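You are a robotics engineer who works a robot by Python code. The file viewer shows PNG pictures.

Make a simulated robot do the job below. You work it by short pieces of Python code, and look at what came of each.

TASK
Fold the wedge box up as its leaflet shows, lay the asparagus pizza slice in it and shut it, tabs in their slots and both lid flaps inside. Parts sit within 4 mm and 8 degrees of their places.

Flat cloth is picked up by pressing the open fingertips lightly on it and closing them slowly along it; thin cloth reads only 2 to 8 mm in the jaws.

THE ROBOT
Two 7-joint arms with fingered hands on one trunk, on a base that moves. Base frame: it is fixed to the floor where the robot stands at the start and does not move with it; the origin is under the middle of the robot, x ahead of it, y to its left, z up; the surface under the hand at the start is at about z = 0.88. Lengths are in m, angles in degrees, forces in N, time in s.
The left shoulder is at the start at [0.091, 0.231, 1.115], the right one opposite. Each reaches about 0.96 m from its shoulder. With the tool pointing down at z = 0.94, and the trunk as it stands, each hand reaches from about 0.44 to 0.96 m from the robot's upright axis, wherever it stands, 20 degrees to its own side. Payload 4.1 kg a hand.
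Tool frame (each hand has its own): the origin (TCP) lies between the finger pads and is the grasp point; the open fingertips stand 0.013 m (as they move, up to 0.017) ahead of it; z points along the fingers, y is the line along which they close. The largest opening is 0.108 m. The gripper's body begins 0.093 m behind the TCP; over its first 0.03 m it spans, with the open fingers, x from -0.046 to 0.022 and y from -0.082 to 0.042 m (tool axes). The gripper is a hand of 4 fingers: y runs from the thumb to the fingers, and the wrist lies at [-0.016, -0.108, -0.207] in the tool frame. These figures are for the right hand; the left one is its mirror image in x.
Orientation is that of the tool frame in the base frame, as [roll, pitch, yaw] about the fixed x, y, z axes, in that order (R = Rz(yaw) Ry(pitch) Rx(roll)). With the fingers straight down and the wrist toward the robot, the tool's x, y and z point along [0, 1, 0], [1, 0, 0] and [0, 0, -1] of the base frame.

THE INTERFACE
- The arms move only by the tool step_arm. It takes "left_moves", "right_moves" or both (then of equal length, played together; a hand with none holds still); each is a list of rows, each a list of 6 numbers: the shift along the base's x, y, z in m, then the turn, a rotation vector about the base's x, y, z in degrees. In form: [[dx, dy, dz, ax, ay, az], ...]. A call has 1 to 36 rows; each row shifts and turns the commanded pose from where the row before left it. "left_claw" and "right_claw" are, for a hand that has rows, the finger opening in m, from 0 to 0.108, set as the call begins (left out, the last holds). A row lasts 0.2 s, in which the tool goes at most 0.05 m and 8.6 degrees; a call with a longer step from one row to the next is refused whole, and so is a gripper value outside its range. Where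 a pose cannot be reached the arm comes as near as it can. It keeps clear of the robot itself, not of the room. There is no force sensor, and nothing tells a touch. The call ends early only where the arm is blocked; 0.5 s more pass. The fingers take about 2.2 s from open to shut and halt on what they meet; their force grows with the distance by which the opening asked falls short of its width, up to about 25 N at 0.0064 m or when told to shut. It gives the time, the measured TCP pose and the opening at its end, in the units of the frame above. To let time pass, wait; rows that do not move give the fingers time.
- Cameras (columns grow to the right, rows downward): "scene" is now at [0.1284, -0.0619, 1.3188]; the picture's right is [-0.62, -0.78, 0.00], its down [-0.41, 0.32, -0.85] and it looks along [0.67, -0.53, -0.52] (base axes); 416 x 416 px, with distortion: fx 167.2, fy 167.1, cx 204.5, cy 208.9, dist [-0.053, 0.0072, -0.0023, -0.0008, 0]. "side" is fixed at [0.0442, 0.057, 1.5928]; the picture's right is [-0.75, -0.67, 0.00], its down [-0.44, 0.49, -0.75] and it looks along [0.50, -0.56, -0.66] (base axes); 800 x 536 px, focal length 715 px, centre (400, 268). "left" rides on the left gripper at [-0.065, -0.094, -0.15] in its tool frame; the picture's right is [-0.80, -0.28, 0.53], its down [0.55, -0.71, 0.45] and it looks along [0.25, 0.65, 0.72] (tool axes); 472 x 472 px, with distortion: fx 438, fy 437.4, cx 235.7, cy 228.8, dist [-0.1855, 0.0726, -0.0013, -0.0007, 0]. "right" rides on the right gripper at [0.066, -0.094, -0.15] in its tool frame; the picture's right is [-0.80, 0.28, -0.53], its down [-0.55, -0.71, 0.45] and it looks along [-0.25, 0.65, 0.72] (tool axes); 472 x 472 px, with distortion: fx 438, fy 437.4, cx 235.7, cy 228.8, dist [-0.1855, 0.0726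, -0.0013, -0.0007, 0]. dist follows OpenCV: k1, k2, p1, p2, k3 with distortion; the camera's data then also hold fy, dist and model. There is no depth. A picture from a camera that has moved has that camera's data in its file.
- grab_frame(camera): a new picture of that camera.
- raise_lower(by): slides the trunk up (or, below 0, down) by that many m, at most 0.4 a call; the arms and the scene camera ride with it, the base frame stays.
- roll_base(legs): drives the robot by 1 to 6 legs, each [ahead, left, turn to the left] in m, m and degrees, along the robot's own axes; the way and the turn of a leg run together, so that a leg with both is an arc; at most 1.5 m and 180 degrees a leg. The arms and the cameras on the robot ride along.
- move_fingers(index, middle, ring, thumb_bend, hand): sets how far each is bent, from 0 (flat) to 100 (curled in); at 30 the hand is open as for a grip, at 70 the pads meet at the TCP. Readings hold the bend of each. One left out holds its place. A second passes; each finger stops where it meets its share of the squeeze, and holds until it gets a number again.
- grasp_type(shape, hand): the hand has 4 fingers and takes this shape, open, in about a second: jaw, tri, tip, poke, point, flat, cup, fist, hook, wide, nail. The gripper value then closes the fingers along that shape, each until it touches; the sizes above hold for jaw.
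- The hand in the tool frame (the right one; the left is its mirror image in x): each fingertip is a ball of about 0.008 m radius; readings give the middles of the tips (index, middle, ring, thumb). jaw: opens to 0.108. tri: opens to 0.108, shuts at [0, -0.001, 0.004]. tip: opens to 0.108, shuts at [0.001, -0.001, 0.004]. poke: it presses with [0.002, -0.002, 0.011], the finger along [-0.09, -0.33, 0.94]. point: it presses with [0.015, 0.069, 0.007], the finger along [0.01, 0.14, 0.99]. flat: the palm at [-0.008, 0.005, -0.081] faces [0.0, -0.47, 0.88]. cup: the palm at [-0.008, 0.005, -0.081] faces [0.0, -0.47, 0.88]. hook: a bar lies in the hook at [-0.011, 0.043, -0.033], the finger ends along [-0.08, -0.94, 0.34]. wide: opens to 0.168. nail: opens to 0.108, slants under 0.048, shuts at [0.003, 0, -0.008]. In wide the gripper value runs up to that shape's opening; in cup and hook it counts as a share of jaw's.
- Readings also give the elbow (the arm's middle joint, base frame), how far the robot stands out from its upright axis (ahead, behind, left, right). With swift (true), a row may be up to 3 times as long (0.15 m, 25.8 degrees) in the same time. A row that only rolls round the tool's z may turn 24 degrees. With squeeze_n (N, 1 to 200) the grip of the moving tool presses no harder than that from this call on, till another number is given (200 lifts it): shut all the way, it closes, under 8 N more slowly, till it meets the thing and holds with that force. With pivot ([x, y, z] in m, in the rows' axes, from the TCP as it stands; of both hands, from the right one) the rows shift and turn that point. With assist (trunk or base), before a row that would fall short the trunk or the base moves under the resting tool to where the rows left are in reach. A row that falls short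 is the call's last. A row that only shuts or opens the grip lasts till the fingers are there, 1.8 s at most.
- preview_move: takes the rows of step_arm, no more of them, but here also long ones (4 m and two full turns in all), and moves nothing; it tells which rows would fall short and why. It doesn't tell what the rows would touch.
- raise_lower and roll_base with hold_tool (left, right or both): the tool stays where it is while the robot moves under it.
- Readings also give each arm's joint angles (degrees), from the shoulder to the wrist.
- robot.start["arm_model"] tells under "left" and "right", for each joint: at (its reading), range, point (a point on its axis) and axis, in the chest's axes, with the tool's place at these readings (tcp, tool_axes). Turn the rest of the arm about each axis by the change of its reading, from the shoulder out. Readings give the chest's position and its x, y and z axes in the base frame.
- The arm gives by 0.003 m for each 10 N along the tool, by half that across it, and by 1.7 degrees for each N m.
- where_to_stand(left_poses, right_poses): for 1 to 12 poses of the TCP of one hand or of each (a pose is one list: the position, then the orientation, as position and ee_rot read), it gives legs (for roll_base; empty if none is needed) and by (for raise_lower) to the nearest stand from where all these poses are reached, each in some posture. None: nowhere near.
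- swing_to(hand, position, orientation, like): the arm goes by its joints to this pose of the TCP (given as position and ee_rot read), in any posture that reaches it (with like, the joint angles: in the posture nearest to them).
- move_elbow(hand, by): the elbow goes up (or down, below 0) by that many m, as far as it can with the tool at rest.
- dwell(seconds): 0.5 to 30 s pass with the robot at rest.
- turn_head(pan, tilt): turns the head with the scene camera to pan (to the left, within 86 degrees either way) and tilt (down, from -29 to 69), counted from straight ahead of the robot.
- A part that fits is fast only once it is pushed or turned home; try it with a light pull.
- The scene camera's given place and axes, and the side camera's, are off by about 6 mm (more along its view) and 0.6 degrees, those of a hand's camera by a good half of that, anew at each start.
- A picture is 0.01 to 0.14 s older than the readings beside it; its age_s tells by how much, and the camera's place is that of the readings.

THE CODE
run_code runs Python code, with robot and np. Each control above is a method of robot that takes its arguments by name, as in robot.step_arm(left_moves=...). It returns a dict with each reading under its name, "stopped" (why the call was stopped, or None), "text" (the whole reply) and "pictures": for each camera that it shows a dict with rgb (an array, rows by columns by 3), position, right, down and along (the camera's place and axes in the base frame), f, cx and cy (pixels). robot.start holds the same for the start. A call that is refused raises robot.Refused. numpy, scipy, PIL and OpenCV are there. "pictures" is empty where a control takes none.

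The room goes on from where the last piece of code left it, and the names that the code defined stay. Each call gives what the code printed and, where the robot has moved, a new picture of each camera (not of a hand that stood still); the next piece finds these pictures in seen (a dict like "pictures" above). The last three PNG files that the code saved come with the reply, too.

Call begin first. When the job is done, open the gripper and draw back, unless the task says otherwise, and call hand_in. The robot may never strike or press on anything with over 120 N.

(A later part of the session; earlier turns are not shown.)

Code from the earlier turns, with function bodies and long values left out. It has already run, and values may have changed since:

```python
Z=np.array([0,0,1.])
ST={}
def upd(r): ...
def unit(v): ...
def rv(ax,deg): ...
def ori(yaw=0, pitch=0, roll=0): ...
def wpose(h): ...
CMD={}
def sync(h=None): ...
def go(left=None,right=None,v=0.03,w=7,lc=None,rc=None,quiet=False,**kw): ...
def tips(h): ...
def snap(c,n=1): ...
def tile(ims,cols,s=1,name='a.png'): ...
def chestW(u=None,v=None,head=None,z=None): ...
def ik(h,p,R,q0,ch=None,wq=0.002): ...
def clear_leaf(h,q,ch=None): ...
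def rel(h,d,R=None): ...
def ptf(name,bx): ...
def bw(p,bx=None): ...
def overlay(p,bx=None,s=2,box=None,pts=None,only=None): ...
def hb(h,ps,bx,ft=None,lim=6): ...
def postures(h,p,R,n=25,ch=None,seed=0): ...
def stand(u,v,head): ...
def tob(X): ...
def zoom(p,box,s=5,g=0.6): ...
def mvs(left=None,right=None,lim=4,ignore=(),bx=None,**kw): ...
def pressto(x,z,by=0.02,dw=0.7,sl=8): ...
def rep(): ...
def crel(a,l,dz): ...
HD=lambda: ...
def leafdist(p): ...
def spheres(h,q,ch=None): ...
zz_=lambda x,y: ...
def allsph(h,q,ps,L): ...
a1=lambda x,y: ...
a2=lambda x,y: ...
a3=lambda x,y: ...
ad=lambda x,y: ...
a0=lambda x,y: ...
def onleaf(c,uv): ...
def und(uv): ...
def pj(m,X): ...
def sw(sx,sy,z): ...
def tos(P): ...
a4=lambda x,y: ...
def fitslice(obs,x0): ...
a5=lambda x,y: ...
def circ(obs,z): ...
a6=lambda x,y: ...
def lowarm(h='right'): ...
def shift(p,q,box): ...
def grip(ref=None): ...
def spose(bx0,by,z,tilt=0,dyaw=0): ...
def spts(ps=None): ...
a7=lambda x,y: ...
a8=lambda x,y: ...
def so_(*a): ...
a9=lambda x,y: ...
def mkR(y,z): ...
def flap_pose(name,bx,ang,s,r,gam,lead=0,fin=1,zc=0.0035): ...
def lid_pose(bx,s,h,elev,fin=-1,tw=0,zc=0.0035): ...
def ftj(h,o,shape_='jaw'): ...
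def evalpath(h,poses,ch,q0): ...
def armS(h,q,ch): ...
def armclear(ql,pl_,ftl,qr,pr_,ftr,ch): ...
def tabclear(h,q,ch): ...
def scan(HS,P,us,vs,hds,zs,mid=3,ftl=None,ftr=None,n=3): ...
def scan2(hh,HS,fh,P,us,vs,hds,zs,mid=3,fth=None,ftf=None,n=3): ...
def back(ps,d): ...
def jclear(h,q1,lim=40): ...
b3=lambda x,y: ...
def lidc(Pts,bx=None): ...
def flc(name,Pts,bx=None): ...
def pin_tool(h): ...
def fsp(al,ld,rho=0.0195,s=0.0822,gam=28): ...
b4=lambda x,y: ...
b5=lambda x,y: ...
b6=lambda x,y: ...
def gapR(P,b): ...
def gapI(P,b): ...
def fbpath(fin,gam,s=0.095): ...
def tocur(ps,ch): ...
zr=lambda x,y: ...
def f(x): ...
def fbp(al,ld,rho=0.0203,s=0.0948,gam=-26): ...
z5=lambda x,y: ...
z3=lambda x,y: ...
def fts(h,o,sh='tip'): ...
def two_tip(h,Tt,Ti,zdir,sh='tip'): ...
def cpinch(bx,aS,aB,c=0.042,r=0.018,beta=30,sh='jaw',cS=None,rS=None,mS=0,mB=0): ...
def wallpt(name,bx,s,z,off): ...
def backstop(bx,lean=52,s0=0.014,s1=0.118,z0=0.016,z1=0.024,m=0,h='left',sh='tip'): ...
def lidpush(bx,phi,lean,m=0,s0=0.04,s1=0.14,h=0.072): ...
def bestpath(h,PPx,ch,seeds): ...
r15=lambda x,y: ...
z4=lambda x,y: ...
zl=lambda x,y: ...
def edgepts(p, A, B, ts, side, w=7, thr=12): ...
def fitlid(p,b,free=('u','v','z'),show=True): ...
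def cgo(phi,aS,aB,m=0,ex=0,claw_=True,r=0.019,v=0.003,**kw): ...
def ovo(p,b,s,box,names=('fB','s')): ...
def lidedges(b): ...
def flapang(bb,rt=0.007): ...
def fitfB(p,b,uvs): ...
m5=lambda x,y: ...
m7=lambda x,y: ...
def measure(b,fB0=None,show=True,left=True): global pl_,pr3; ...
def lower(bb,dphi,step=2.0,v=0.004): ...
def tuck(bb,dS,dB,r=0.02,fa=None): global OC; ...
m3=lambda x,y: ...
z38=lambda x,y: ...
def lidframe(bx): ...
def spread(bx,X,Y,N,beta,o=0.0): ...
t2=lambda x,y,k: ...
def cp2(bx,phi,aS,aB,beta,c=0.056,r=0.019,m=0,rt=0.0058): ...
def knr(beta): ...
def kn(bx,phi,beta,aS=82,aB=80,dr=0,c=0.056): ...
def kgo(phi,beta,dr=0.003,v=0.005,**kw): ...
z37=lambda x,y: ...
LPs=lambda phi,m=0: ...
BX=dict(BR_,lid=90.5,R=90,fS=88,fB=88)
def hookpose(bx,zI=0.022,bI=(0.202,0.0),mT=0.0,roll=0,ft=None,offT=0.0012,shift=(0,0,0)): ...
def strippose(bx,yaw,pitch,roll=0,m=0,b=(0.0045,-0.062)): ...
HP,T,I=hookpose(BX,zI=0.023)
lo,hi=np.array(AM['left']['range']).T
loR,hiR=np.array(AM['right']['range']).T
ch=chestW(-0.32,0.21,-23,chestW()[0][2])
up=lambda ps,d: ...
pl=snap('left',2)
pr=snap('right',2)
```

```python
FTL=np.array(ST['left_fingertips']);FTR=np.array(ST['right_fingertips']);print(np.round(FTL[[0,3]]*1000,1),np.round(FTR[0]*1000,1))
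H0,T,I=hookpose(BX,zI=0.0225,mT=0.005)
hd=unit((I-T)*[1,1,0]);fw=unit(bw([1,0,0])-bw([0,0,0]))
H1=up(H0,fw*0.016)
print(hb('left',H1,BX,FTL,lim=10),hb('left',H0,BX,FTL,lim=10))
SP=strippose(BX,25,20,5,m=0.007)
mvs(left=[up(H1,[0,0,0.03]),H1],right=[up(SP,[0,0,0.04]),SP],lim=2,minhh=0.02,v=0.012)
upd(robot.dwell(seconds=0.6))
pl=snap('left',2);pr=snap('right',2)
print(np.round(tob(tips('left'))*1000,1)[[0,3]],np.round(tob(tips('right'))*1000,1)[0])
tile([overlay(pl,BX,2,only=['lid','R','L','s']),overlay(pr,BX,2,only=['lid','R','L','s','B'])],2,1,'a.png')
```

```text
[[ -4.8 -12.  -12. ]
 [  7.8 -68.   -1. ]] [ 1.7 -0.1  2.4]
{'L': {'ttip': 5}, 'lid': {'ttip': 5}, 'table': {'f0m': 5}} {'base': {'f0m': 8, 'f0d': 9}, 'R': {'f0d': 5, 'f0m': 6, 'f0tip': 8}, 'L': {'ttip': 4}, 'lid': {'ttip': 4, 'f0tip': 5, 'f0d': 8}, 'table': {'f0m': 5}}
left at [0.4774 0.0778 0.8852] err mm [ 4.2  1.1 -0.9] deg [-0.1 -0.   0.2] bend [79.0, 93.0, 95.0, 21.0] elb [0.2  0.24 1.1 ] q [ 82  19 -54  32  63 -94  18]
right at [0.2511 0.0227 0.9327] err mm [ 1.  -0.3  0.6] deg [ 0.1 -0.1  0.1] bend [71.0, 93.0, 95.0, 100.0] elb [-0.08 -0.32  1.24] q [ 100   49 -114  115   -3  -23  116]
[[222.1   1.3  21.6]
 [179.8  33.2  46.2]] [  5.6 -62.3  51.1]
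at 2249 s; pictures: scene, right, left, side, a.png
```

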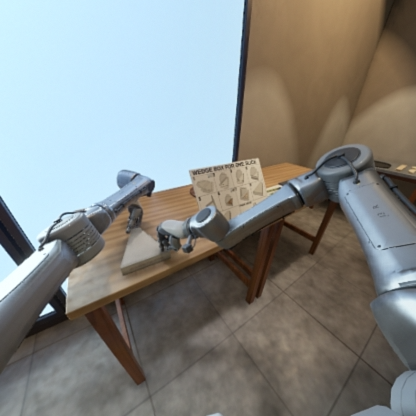

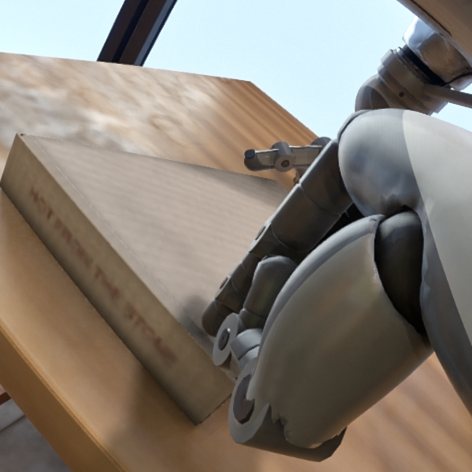

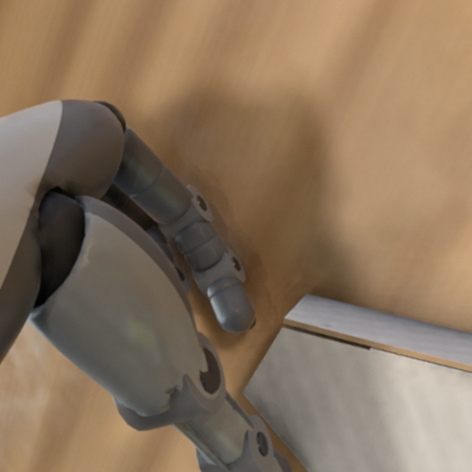

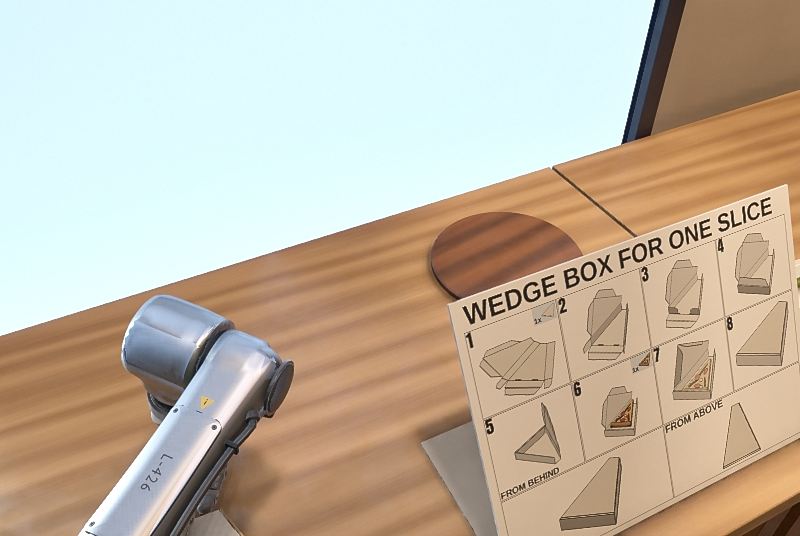

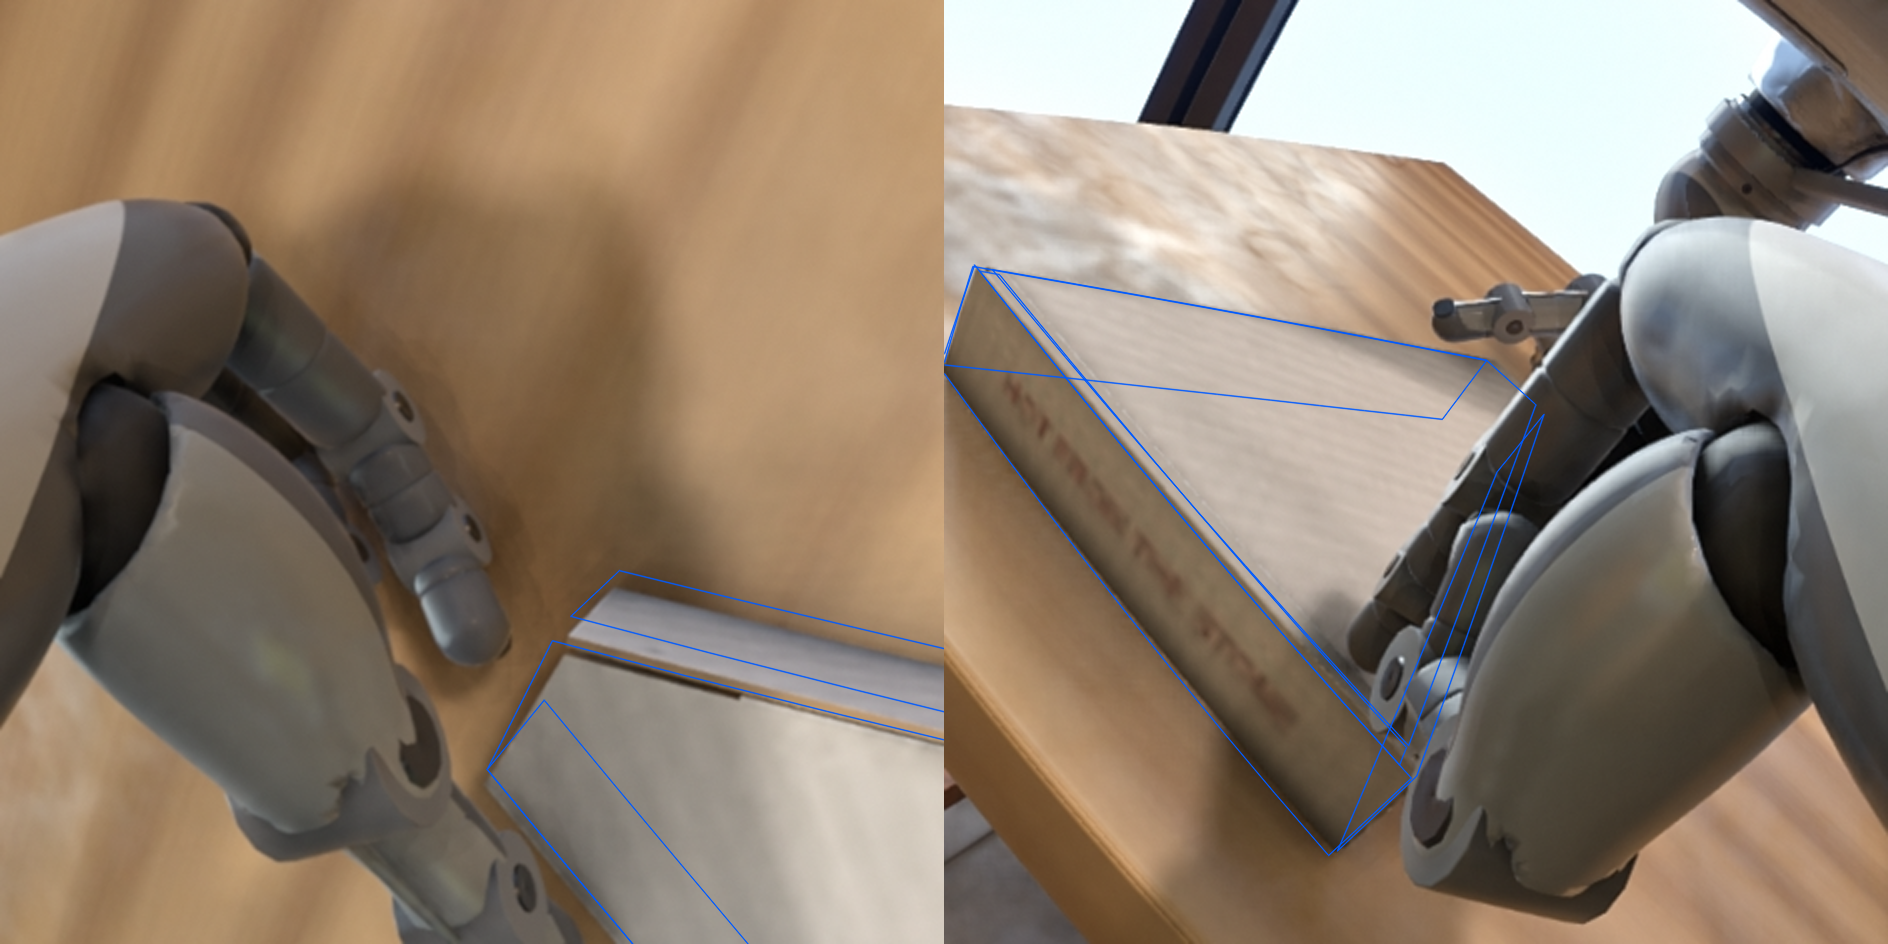

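```python
def rep():
    for h in('left','right'):
        e=(wpose(h)[0]-CMD[h][0])*1000;ea=(wpose(h)[1]*CMD[h][1].inv()).as_rotvec(degrees=True)
        t=np.round(tob(tips(h))*1000,1)
        print(h,'err',e.round(1),ea.round(2),'idx',t[0],'thumb',t[3] if h=='left' else '',ST[h+'_bend'],np.round(np.array(ST[h+'_fingertips'])[[0,3]]*1000,1).tolist())
upd(robot.dwell(seconds=1.0));rep()
for m in(0.003,0.001,0.0,-0.001,-0.002):
    go(right=strippose(BX,25,20,5,m=m,b=(0.0042,-0.062)),v=0.002,quiet=True);upd(robot.dwell(seconds=0.6));print(m);rep()
pr0=snap('right',3);pl0=snap('left',3)
tile([zoom(pr0,(100,220,280,400),5,0.7),zoom(pl0,(292,260,472,440),5,0.9)],2,1,'a.png')
```

```text
left err [ 4.2  1.  -0.9] [-0.11 -0.02  0.21] idx [222.1   1.3  21.6] thumb [179.8  33.2  46.2] [79.0, 93.0, 95.0, 21.0] [[-4.8, -12.0, -12.0], [7.8, -68.0, -1.0]]
right err [ 1.  -0.3  0.6] [ 0.06 -0.11  0.08] idx [  5.6 -62.2  51. ] thumb  [71.0, 93.0, 95.0, 100.0] [[1.7, -0.1, 2.4], [6.1, -4.0, -44.3]]
0.003
left err [ 4.2  1.  -0.9] [-0.11 -0.02  0.21] idx [222.1   1.3  21.6] thumb [179.8  33.2  46.2] [79.0, 93.0, 95.0, 21.0] [[-4.8, -12.0, -12.0], [7.8, -68.0, -1.0]]
right err [2.1 0.8 2.3] [ 0.06 -0.11  0.08] idx [  6.2 -61.1  48.7] thumb  [71.0, 93.0, 95.0, 100.0] [[1.7, -0.1, 2.4], [6.1, -4.0, -44.3]]
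0.001
left err [ 4.   1.1 -0.9] [-0.11 -0.02  0.21] idx [222.    1.4  21.6] thumb [179.7  33.3  46.2] [79.0, 93.0, 95.0, 21.0] [[-4.8, -12.0, -12.0], [7.8, -68.0, -1.0]]
right err [ 0.3 -0.1  1.6] [ 0.11 -0.2   0.07] idx [  6.1 -61.2  45.4] thumb  [71.0, 93.0, 95.0, 100.0] [[1.6, 1.4, 3.5], [6.1, -4.0, -44.3]]
0.0
left err [ 3.9  1.1 -0.8] [-0.11 -0.02  0.21] idx [221.8   1.4  21.7] thumb [179.5  33.3  46.3] [79.0, 93.0, 95.0, 21.0] [[-4.8, -12.0, -12.0], [7.8, -68.0, -1.0]]
right err [-0.3 -0.1  2.2] [ 0.11 -0.2   0.07] idx [  5.5 -61.2  45. ] thumb  [71.0, 93.0, 95.0, 100.0] [[1.6, 1.4, 3.5], [6.1, -4.0, -44.3]]
-0.001
left err [ 3.9  1.2 -0.7] [-0.11 -0.02  0.21] idx [221.8   1.5  21.8] thumb [179.5  33.4  46.4] [79.0, 93.0, 95.0, 21.0] [[-4.8, -12.0, -12.0], [7.8, -68.0, -1.0]]
right err [-0.3 -0.2  3. ] [ 0.11 -0.2   0.07] idx [  5.5 -61.4  44.8] thumb  [71.0, 93.0, 95.0, 100.0] [[1.6, 1.4, 3.5], [6.1, -4.0, -44.3]]
-0.002
left err [ 3.7  1.2 -0.7] [-0.11 -0.02  0.21] idx [221.6   1.5  21.8] thumb [179.3  33.4  46.4] [79.0, 93.0, 95.0, 21.0] [[-4.8, -12.0, -12.0], [7.8, -68.0, -1.0]]
right err [-0.5 -0.2  3.7] [ 0.15 -0.29  0.06] idx [  5.2 -61.4  44.5] thumb  [71.0, 93.0, 95.0, 100.0] [[1.6, 1.4, 3.5], [6.1, -4.0, -44.3]]
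at 2256 s; pictures: scene, right, side, a.png
```

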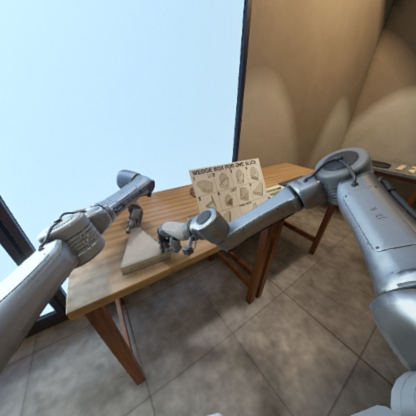

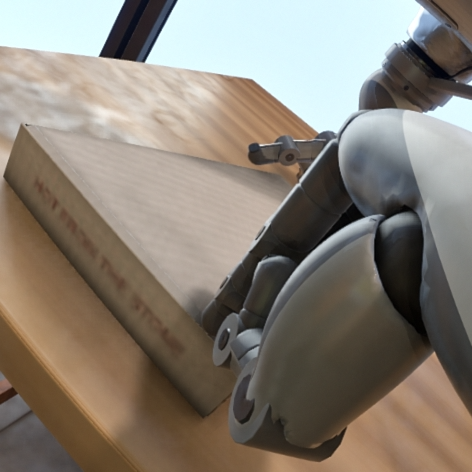

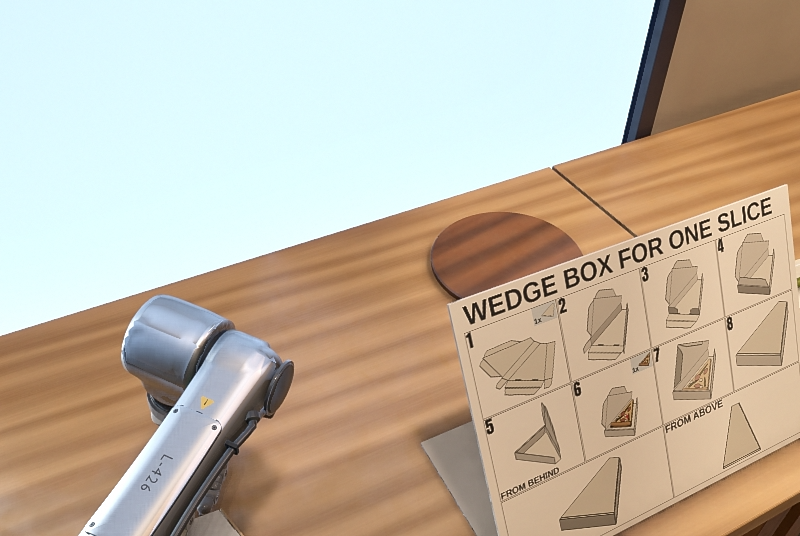

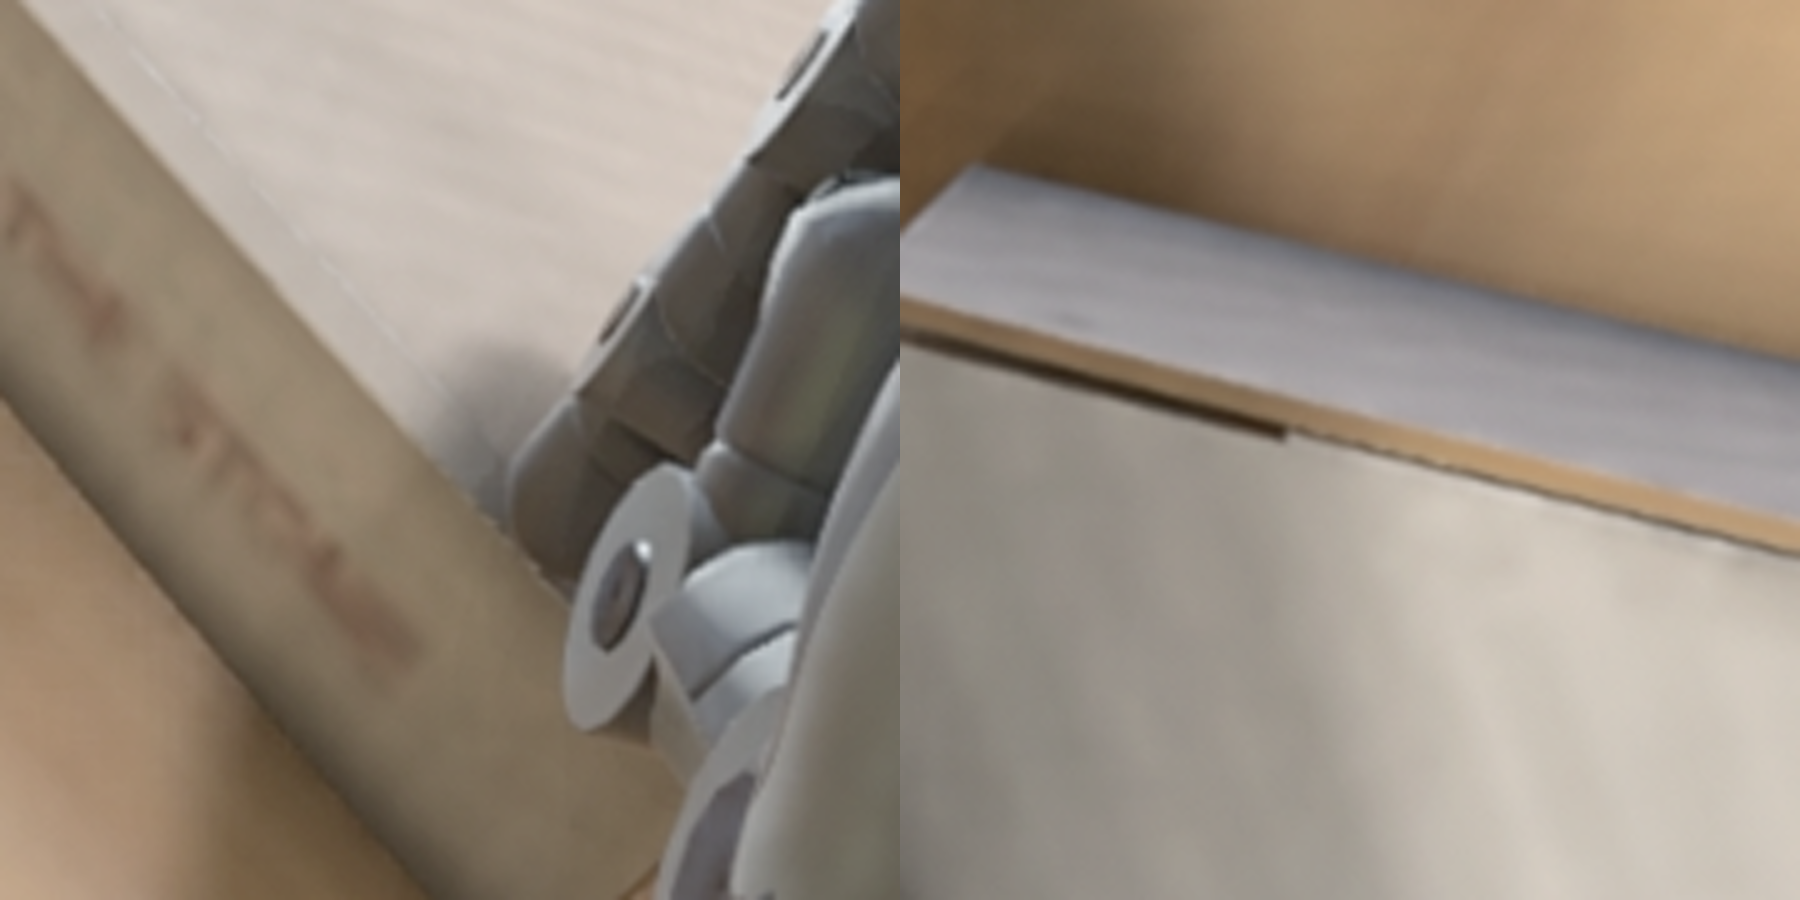

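```python
go(right=strippose(BX,25,20,5,m=-0.0012,b=(0.0042,-0.062)),v=0.002,quiet=True)
RB=ptf('base',BX)[0]
def shiftL(dmm,v=0.003):
    go(left=rel('left',RB@(np.array(dmm,float)/1000)),v=v,quiet=True);upd(robot.dwell(seconds=0.6))
shiftL([-14,0,0]);rep()
t=tob(tips('left'))[0]*1000
shiftL(np.array([203,1.5,22])-t,0.002);rep()
pl=snap('left',3);pr=snap('right',3)
tile([overlay(pl,BX,2,only=['lid','R','L','s'],pts=tips('left')[[0]]),overlay(pr,BX,2,only=['lid','L'],pts=tips('left')[[3]])],2,1,'a.png')
```

```text
left err [1.3 0.9 0.4] [-0.11 -0.02  0.21] idx [205.3   1.   22.9] thumb [163.   32.9  47.5] [79.0, 93.0, 95.0, 21.0] [[-4.8, -12.0, -12.0], [7.8, -68.0, -1.0]]
right err [-0.5 -0.1  3.1] [ 0.1  -0.2  -0.03] idx [  5.3 -61.2  44.7] thumb  [71.0, 93.0, 95.0, 100.0] [[1.6, 1.4, 3.5], [6.1, -4.0, -44.3]]
left err [ 2.6  1.1 -0.5] [-0.11 -0.02  0.21] idx [204.2   1.8  21.2] thumb [161.9  33.7  45.8] [79.0, 93.0, 95.0, 21.0] [[-4.8, -12.0, -12.0], [7.8, -68.0, -1.0]]
right err [-0.5  0.   3.1] [ 0.1  -0.2  -0.03] idx [  5.3 -61.1  44.7] thumb  [71.0, 93.0, 95.0, 100.0] [[1.6, 1.4, 3.5], [6.1, -4.0, -44.3]]
at 2260 s; pictures: scene, left, side, a.png
```

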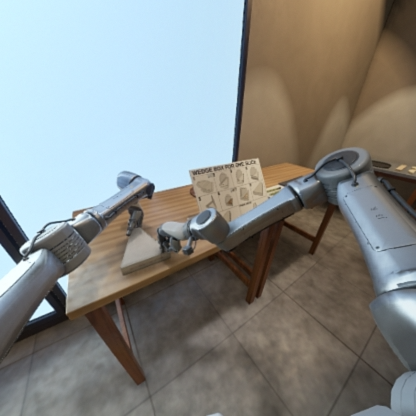

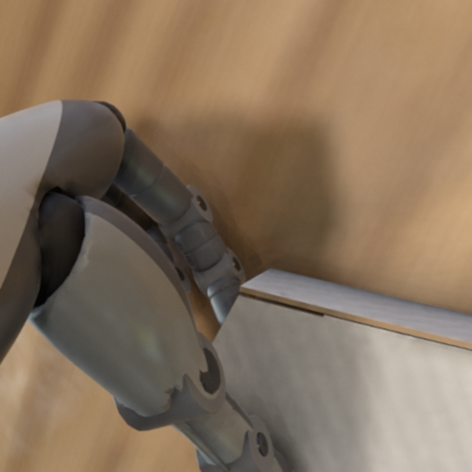

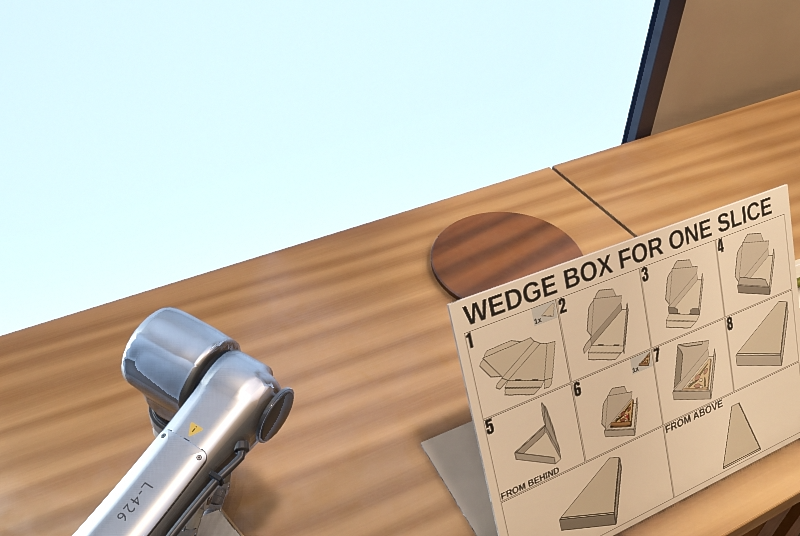

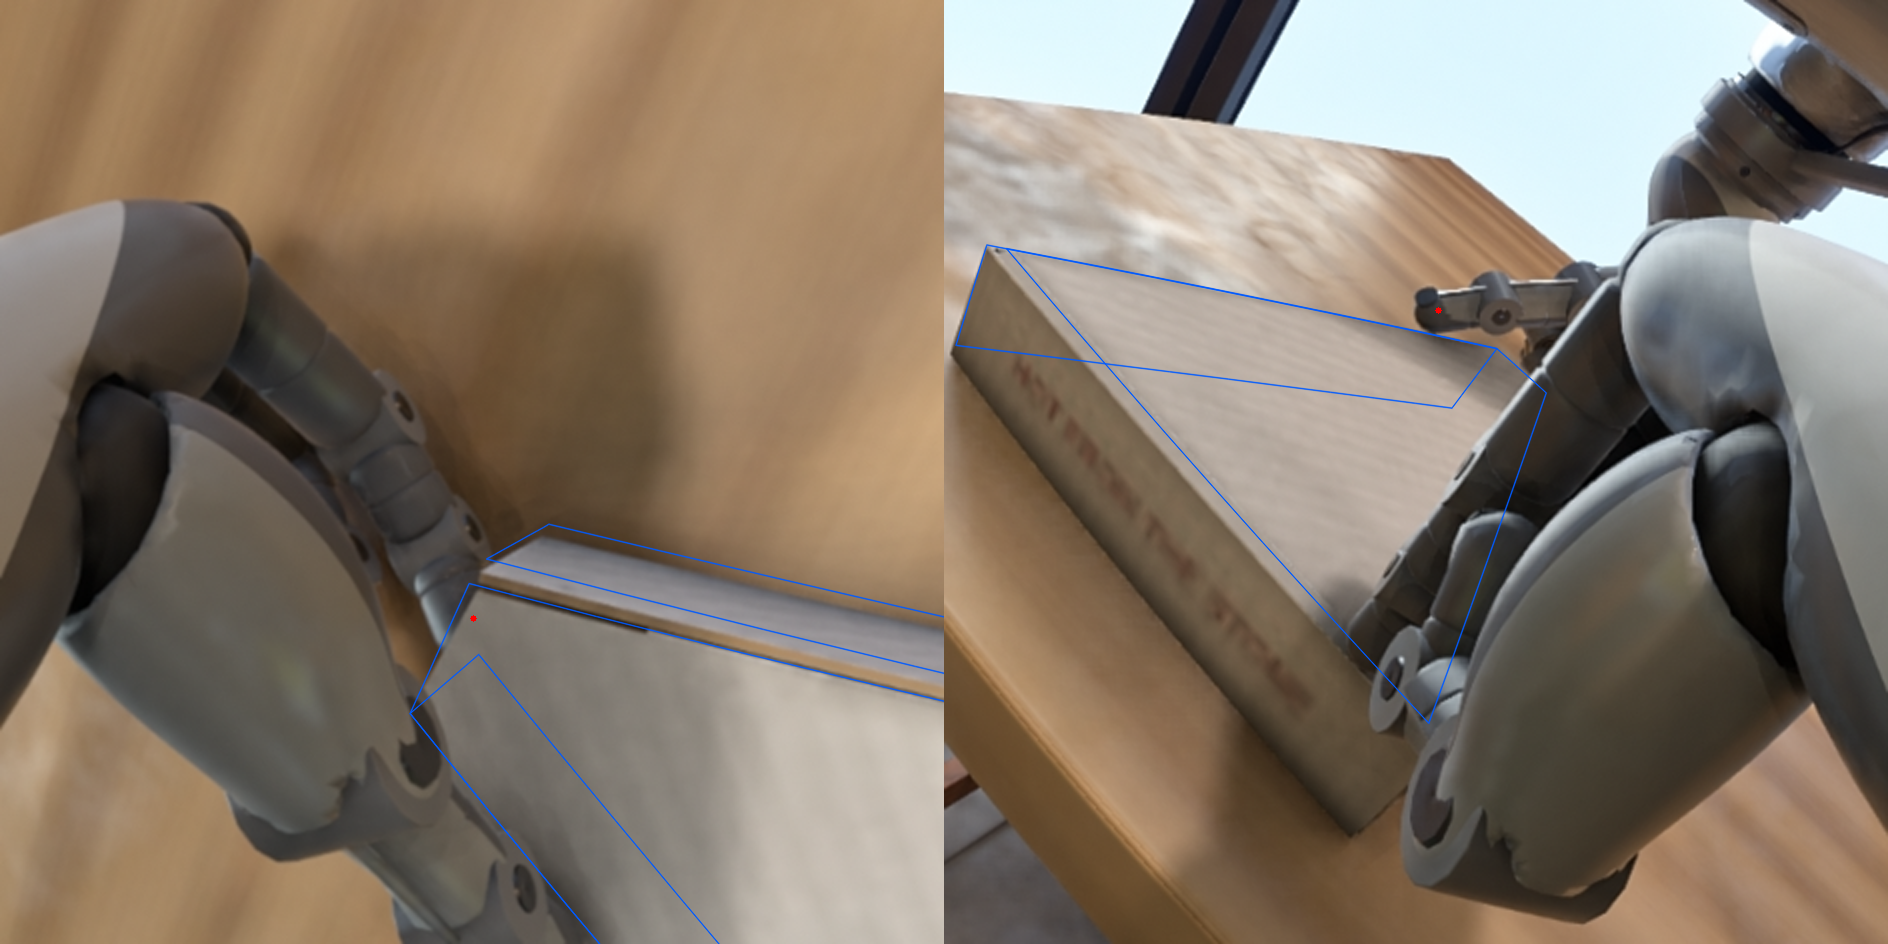

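```python
shiftL([-3.5,0.3,0],0.002);rep()
def twist(deg,dz=0,w=1.0):
    p,R=CMD['left'];Tt=p+R.apply(FTL[3]);Ii=p+R.apply(FTL[0]);ax=unit(np.cross(Ii-Tt,Z))
    c=np.r_[((Tt+Ii)/2)[:2],Ii[2]+0.006];Q=rv(ax,deg)
    go(left=(c+Q.apply(p-c)+Z*dz/1000,Q*R),v=0.002,w=w,quiet=True);upd(robot.dwell(seconds=0.6))
SN=[]
def shots(): SN.append((snap('left',3),snap('right',3)))
shots()
for d in(3,2,1.5):
    twist(d,0.2);print('twist',d);rep();shots()
tile([zoom(s[0],(200,240,472,400),3,0.9) for s in SN[::3]]+[zoom(s[1],(20,110,292,380),3,0.7) for s in SN[::3]],2,1,'a.png')
```

```text
left err [1.3 0.6 0.3] [-0.11 -0.02  0.21] idx [199.5   1.5  22. ] thumb [157.2  33.4  46.6] [79.0, 93.0, 95.0, 21.0] [[-4.8, -12.0, -12.0], [7.8, -68.0, -1.0]]
right err [-0.4 -0.2  3. ] [ 0.1  -0.2  -0.03] idx [  2.8 -60.9  44.6] thumb  [71.0, 93.0, 95.0, 100.0] [[3.2, -0.5, 3.0], [6.1, -4.0, -44.3]]
twist 3
left err [-0.   2.1 -0.5] [ 0.01 -0.12 -0.06] idx [198.2   2.7  22.7] thumb [155.1  35.5  44.6] [79.0, 93.0, 95.0, 21.0] [[-4.8, -12.0, -12.0], [7.8, -68.0, -1.0]]
right err [-0.3  0.9  4. ] [ 0.1  -0.2  -0.03] idx [  5.1 -59.7  45.1] thumb  [70.0, 93.0, 95.0, 100.0] [[2.1, 1.2, 4.1], [6.1, -4.0, -44.3]]
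twist 2
left err [1.4 1.6 0.4] [ 0.    0.32 -0.05] idx [200.    2.3  24.8] thumb [156.4  35.5  45. ] [79.0, 93.0, 95.0, 21.0] [[-4.8, -12.0, -12.0], [7.8, -68.0, -1.0]]
right err [-0.4  0.9  4. ] [ 0.1  -0.2  -0.03] idx [  5.4 -59.3  45.2] thumb  [70.0, 93.0, 95.0, 100.0] [[2.3, 1.7, 4.2], [6.1, -4.0, -44.3]]
twist 1.5
left err [1.6 0.9 1. ] [ 0.1   0.13 -0.13] idx [201.6   0.3  28. ] thumb [160.2  33.1  38.7] [79.0, 93.0, 95.0, 32.0] [[-5.1, -11.3, -14.4], [7.1, -61.1, 2.3]]
right err [ 0.4 -0.3  1.2] [ 0.1  -0.2  -0.03] idx [  3.2 -61.5  42.3] thumb  [71.0, 93.0, 95.0, 100.0] [[3.0, -1.3, 3.2], [6.1, -4.0, -44.3]]
at 2266 s; pictures: scene, left, side, a.png
```

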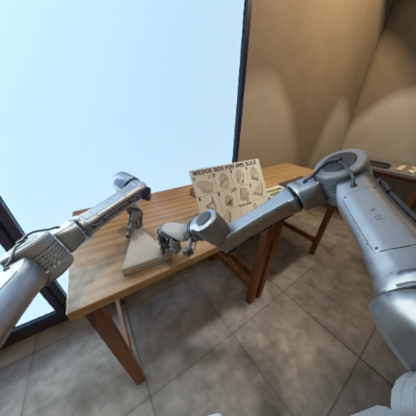

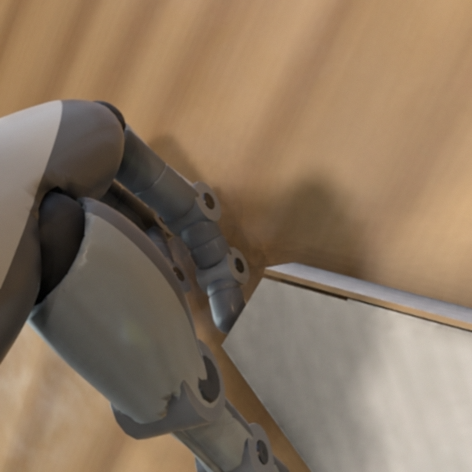

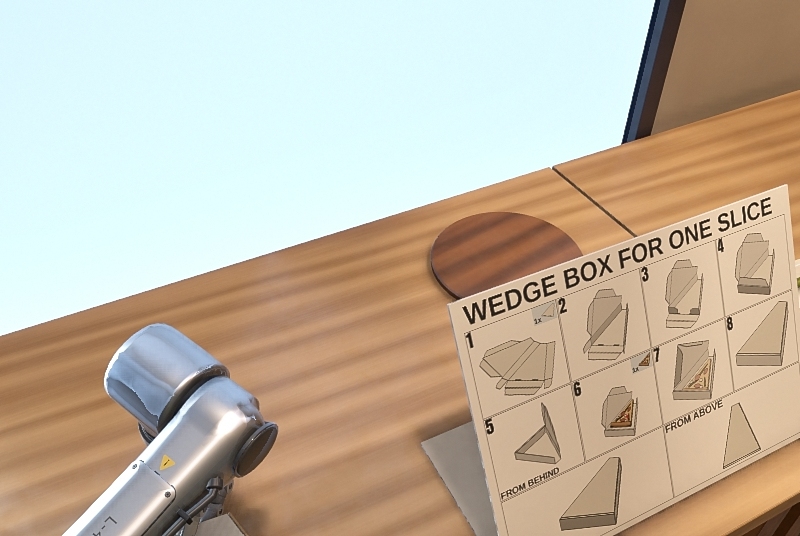

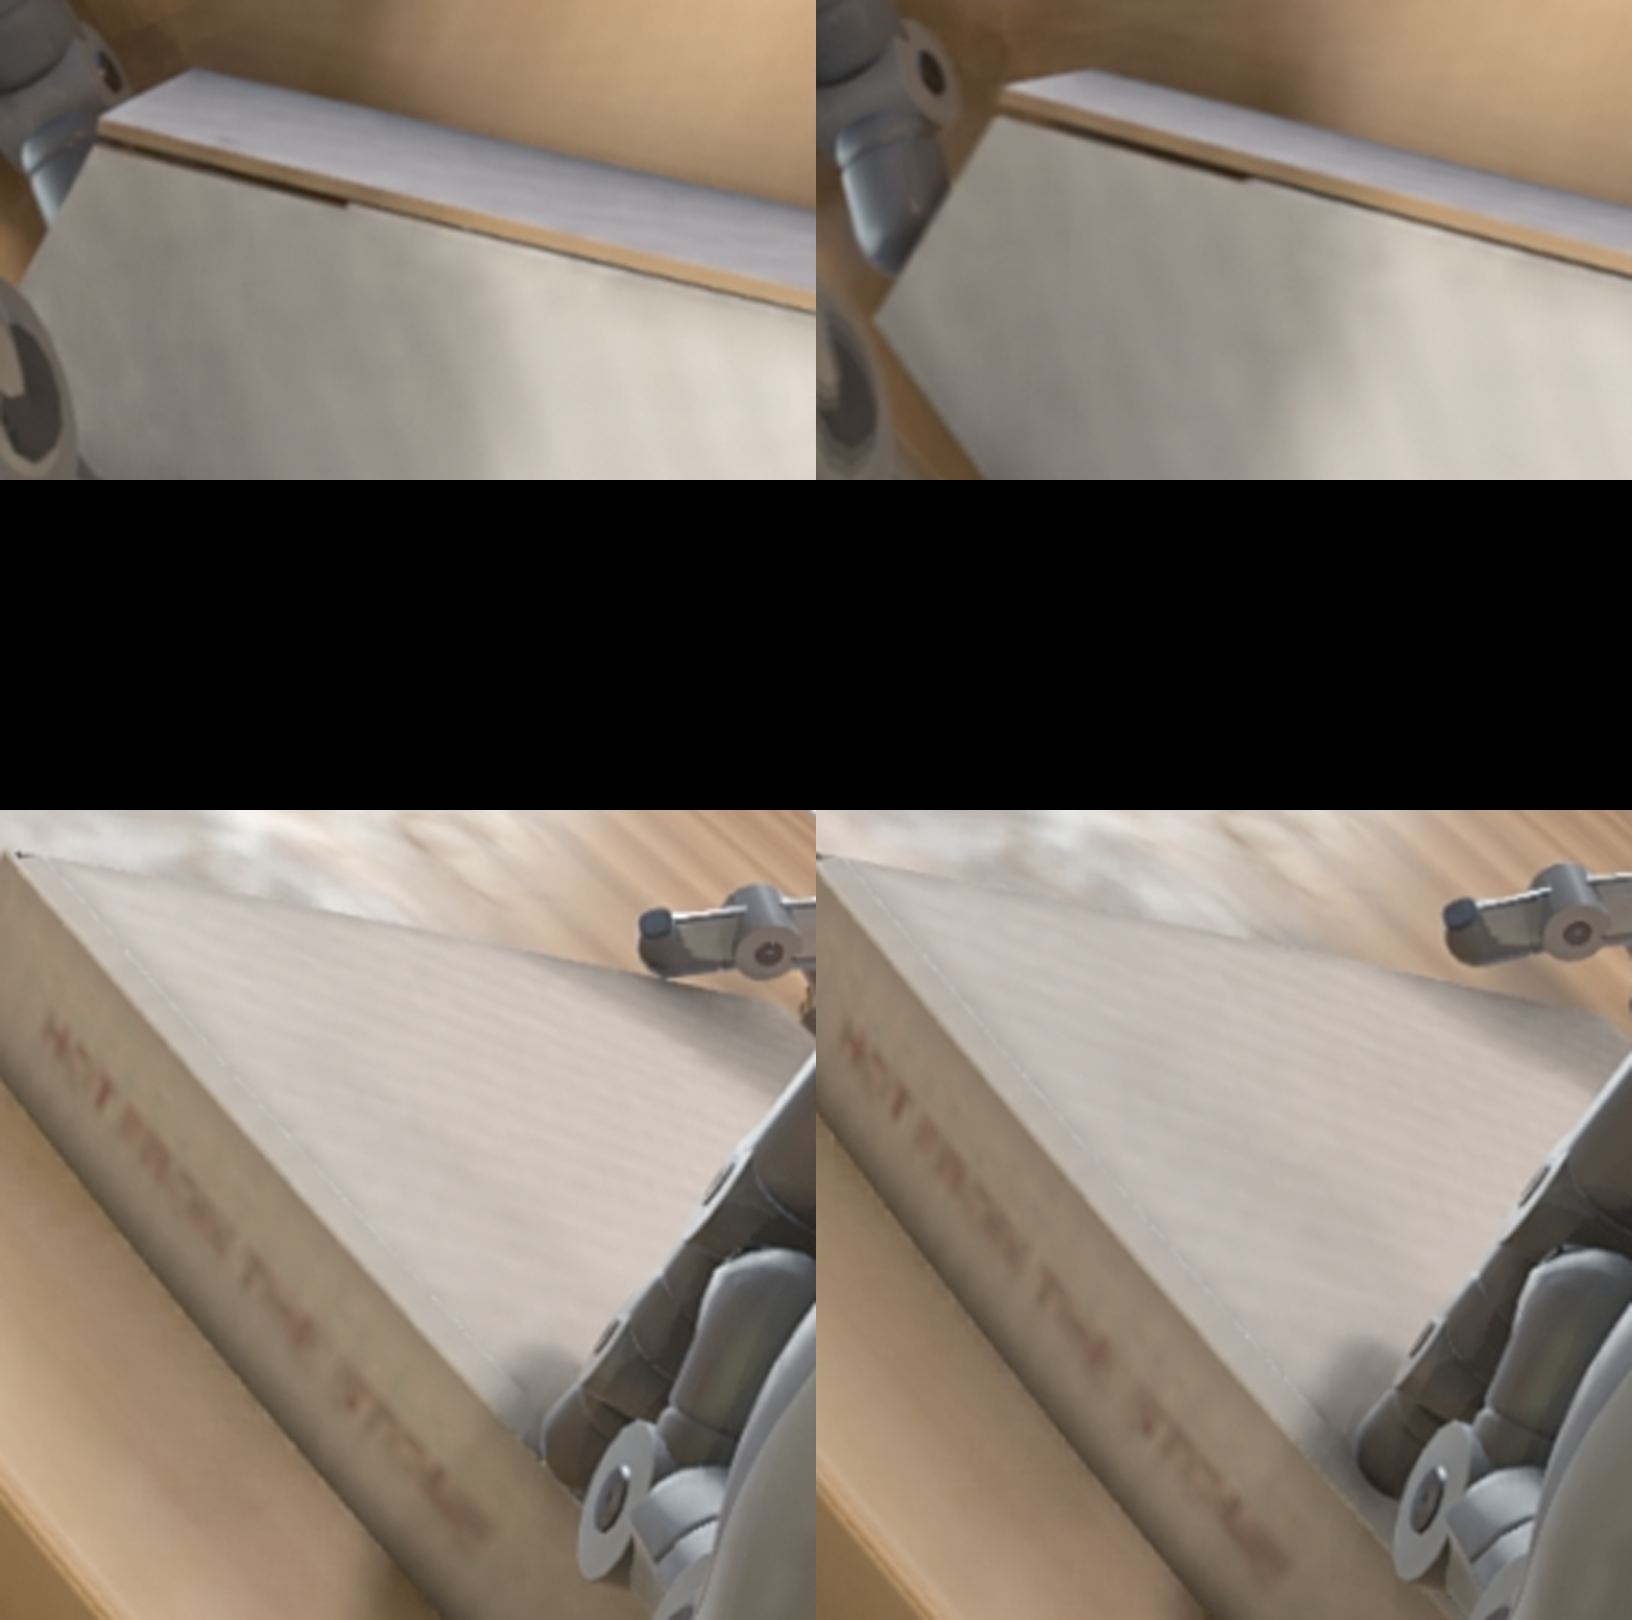

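```python
rep()
shots()
tile([s[0]['rgb'] for s in SN[1:]]+[s[1]['rgb'] for s in SN[1:]],4,1,'a.png')
tile([overlay(SN[-1][0],BX,2,only=['lid','R','L','s'],pts=tips('left')[[0]]),overlay(SN[-1][1],BX,2,only=['lid','L','B'],pts=tips('left')[[3]])],2,1,'b.png')
```

```text
left err [1.6 0.9 1. ] [ 0.1   0.13 -0.13] idx [201.6   0.3  28. ] thumb [160.2  33.1  38.7] [79.0, 93.0, 95.0, 32.0] [[-5.1, -11.3, -14.4], [7.1, -61.1, 2.3]]
right err [ 0.4 -0.3  1.2] [ 0.1  -0.2  -0.03] idx [  3.2 -61.5  42.3] thumb  [71.0, 93.0, 95.0, 100.0] [[3.0, -1.3, 3.2], [6.1, -4.0, -44.3]]
at 2266 s; pictures: a.png, b.png
```

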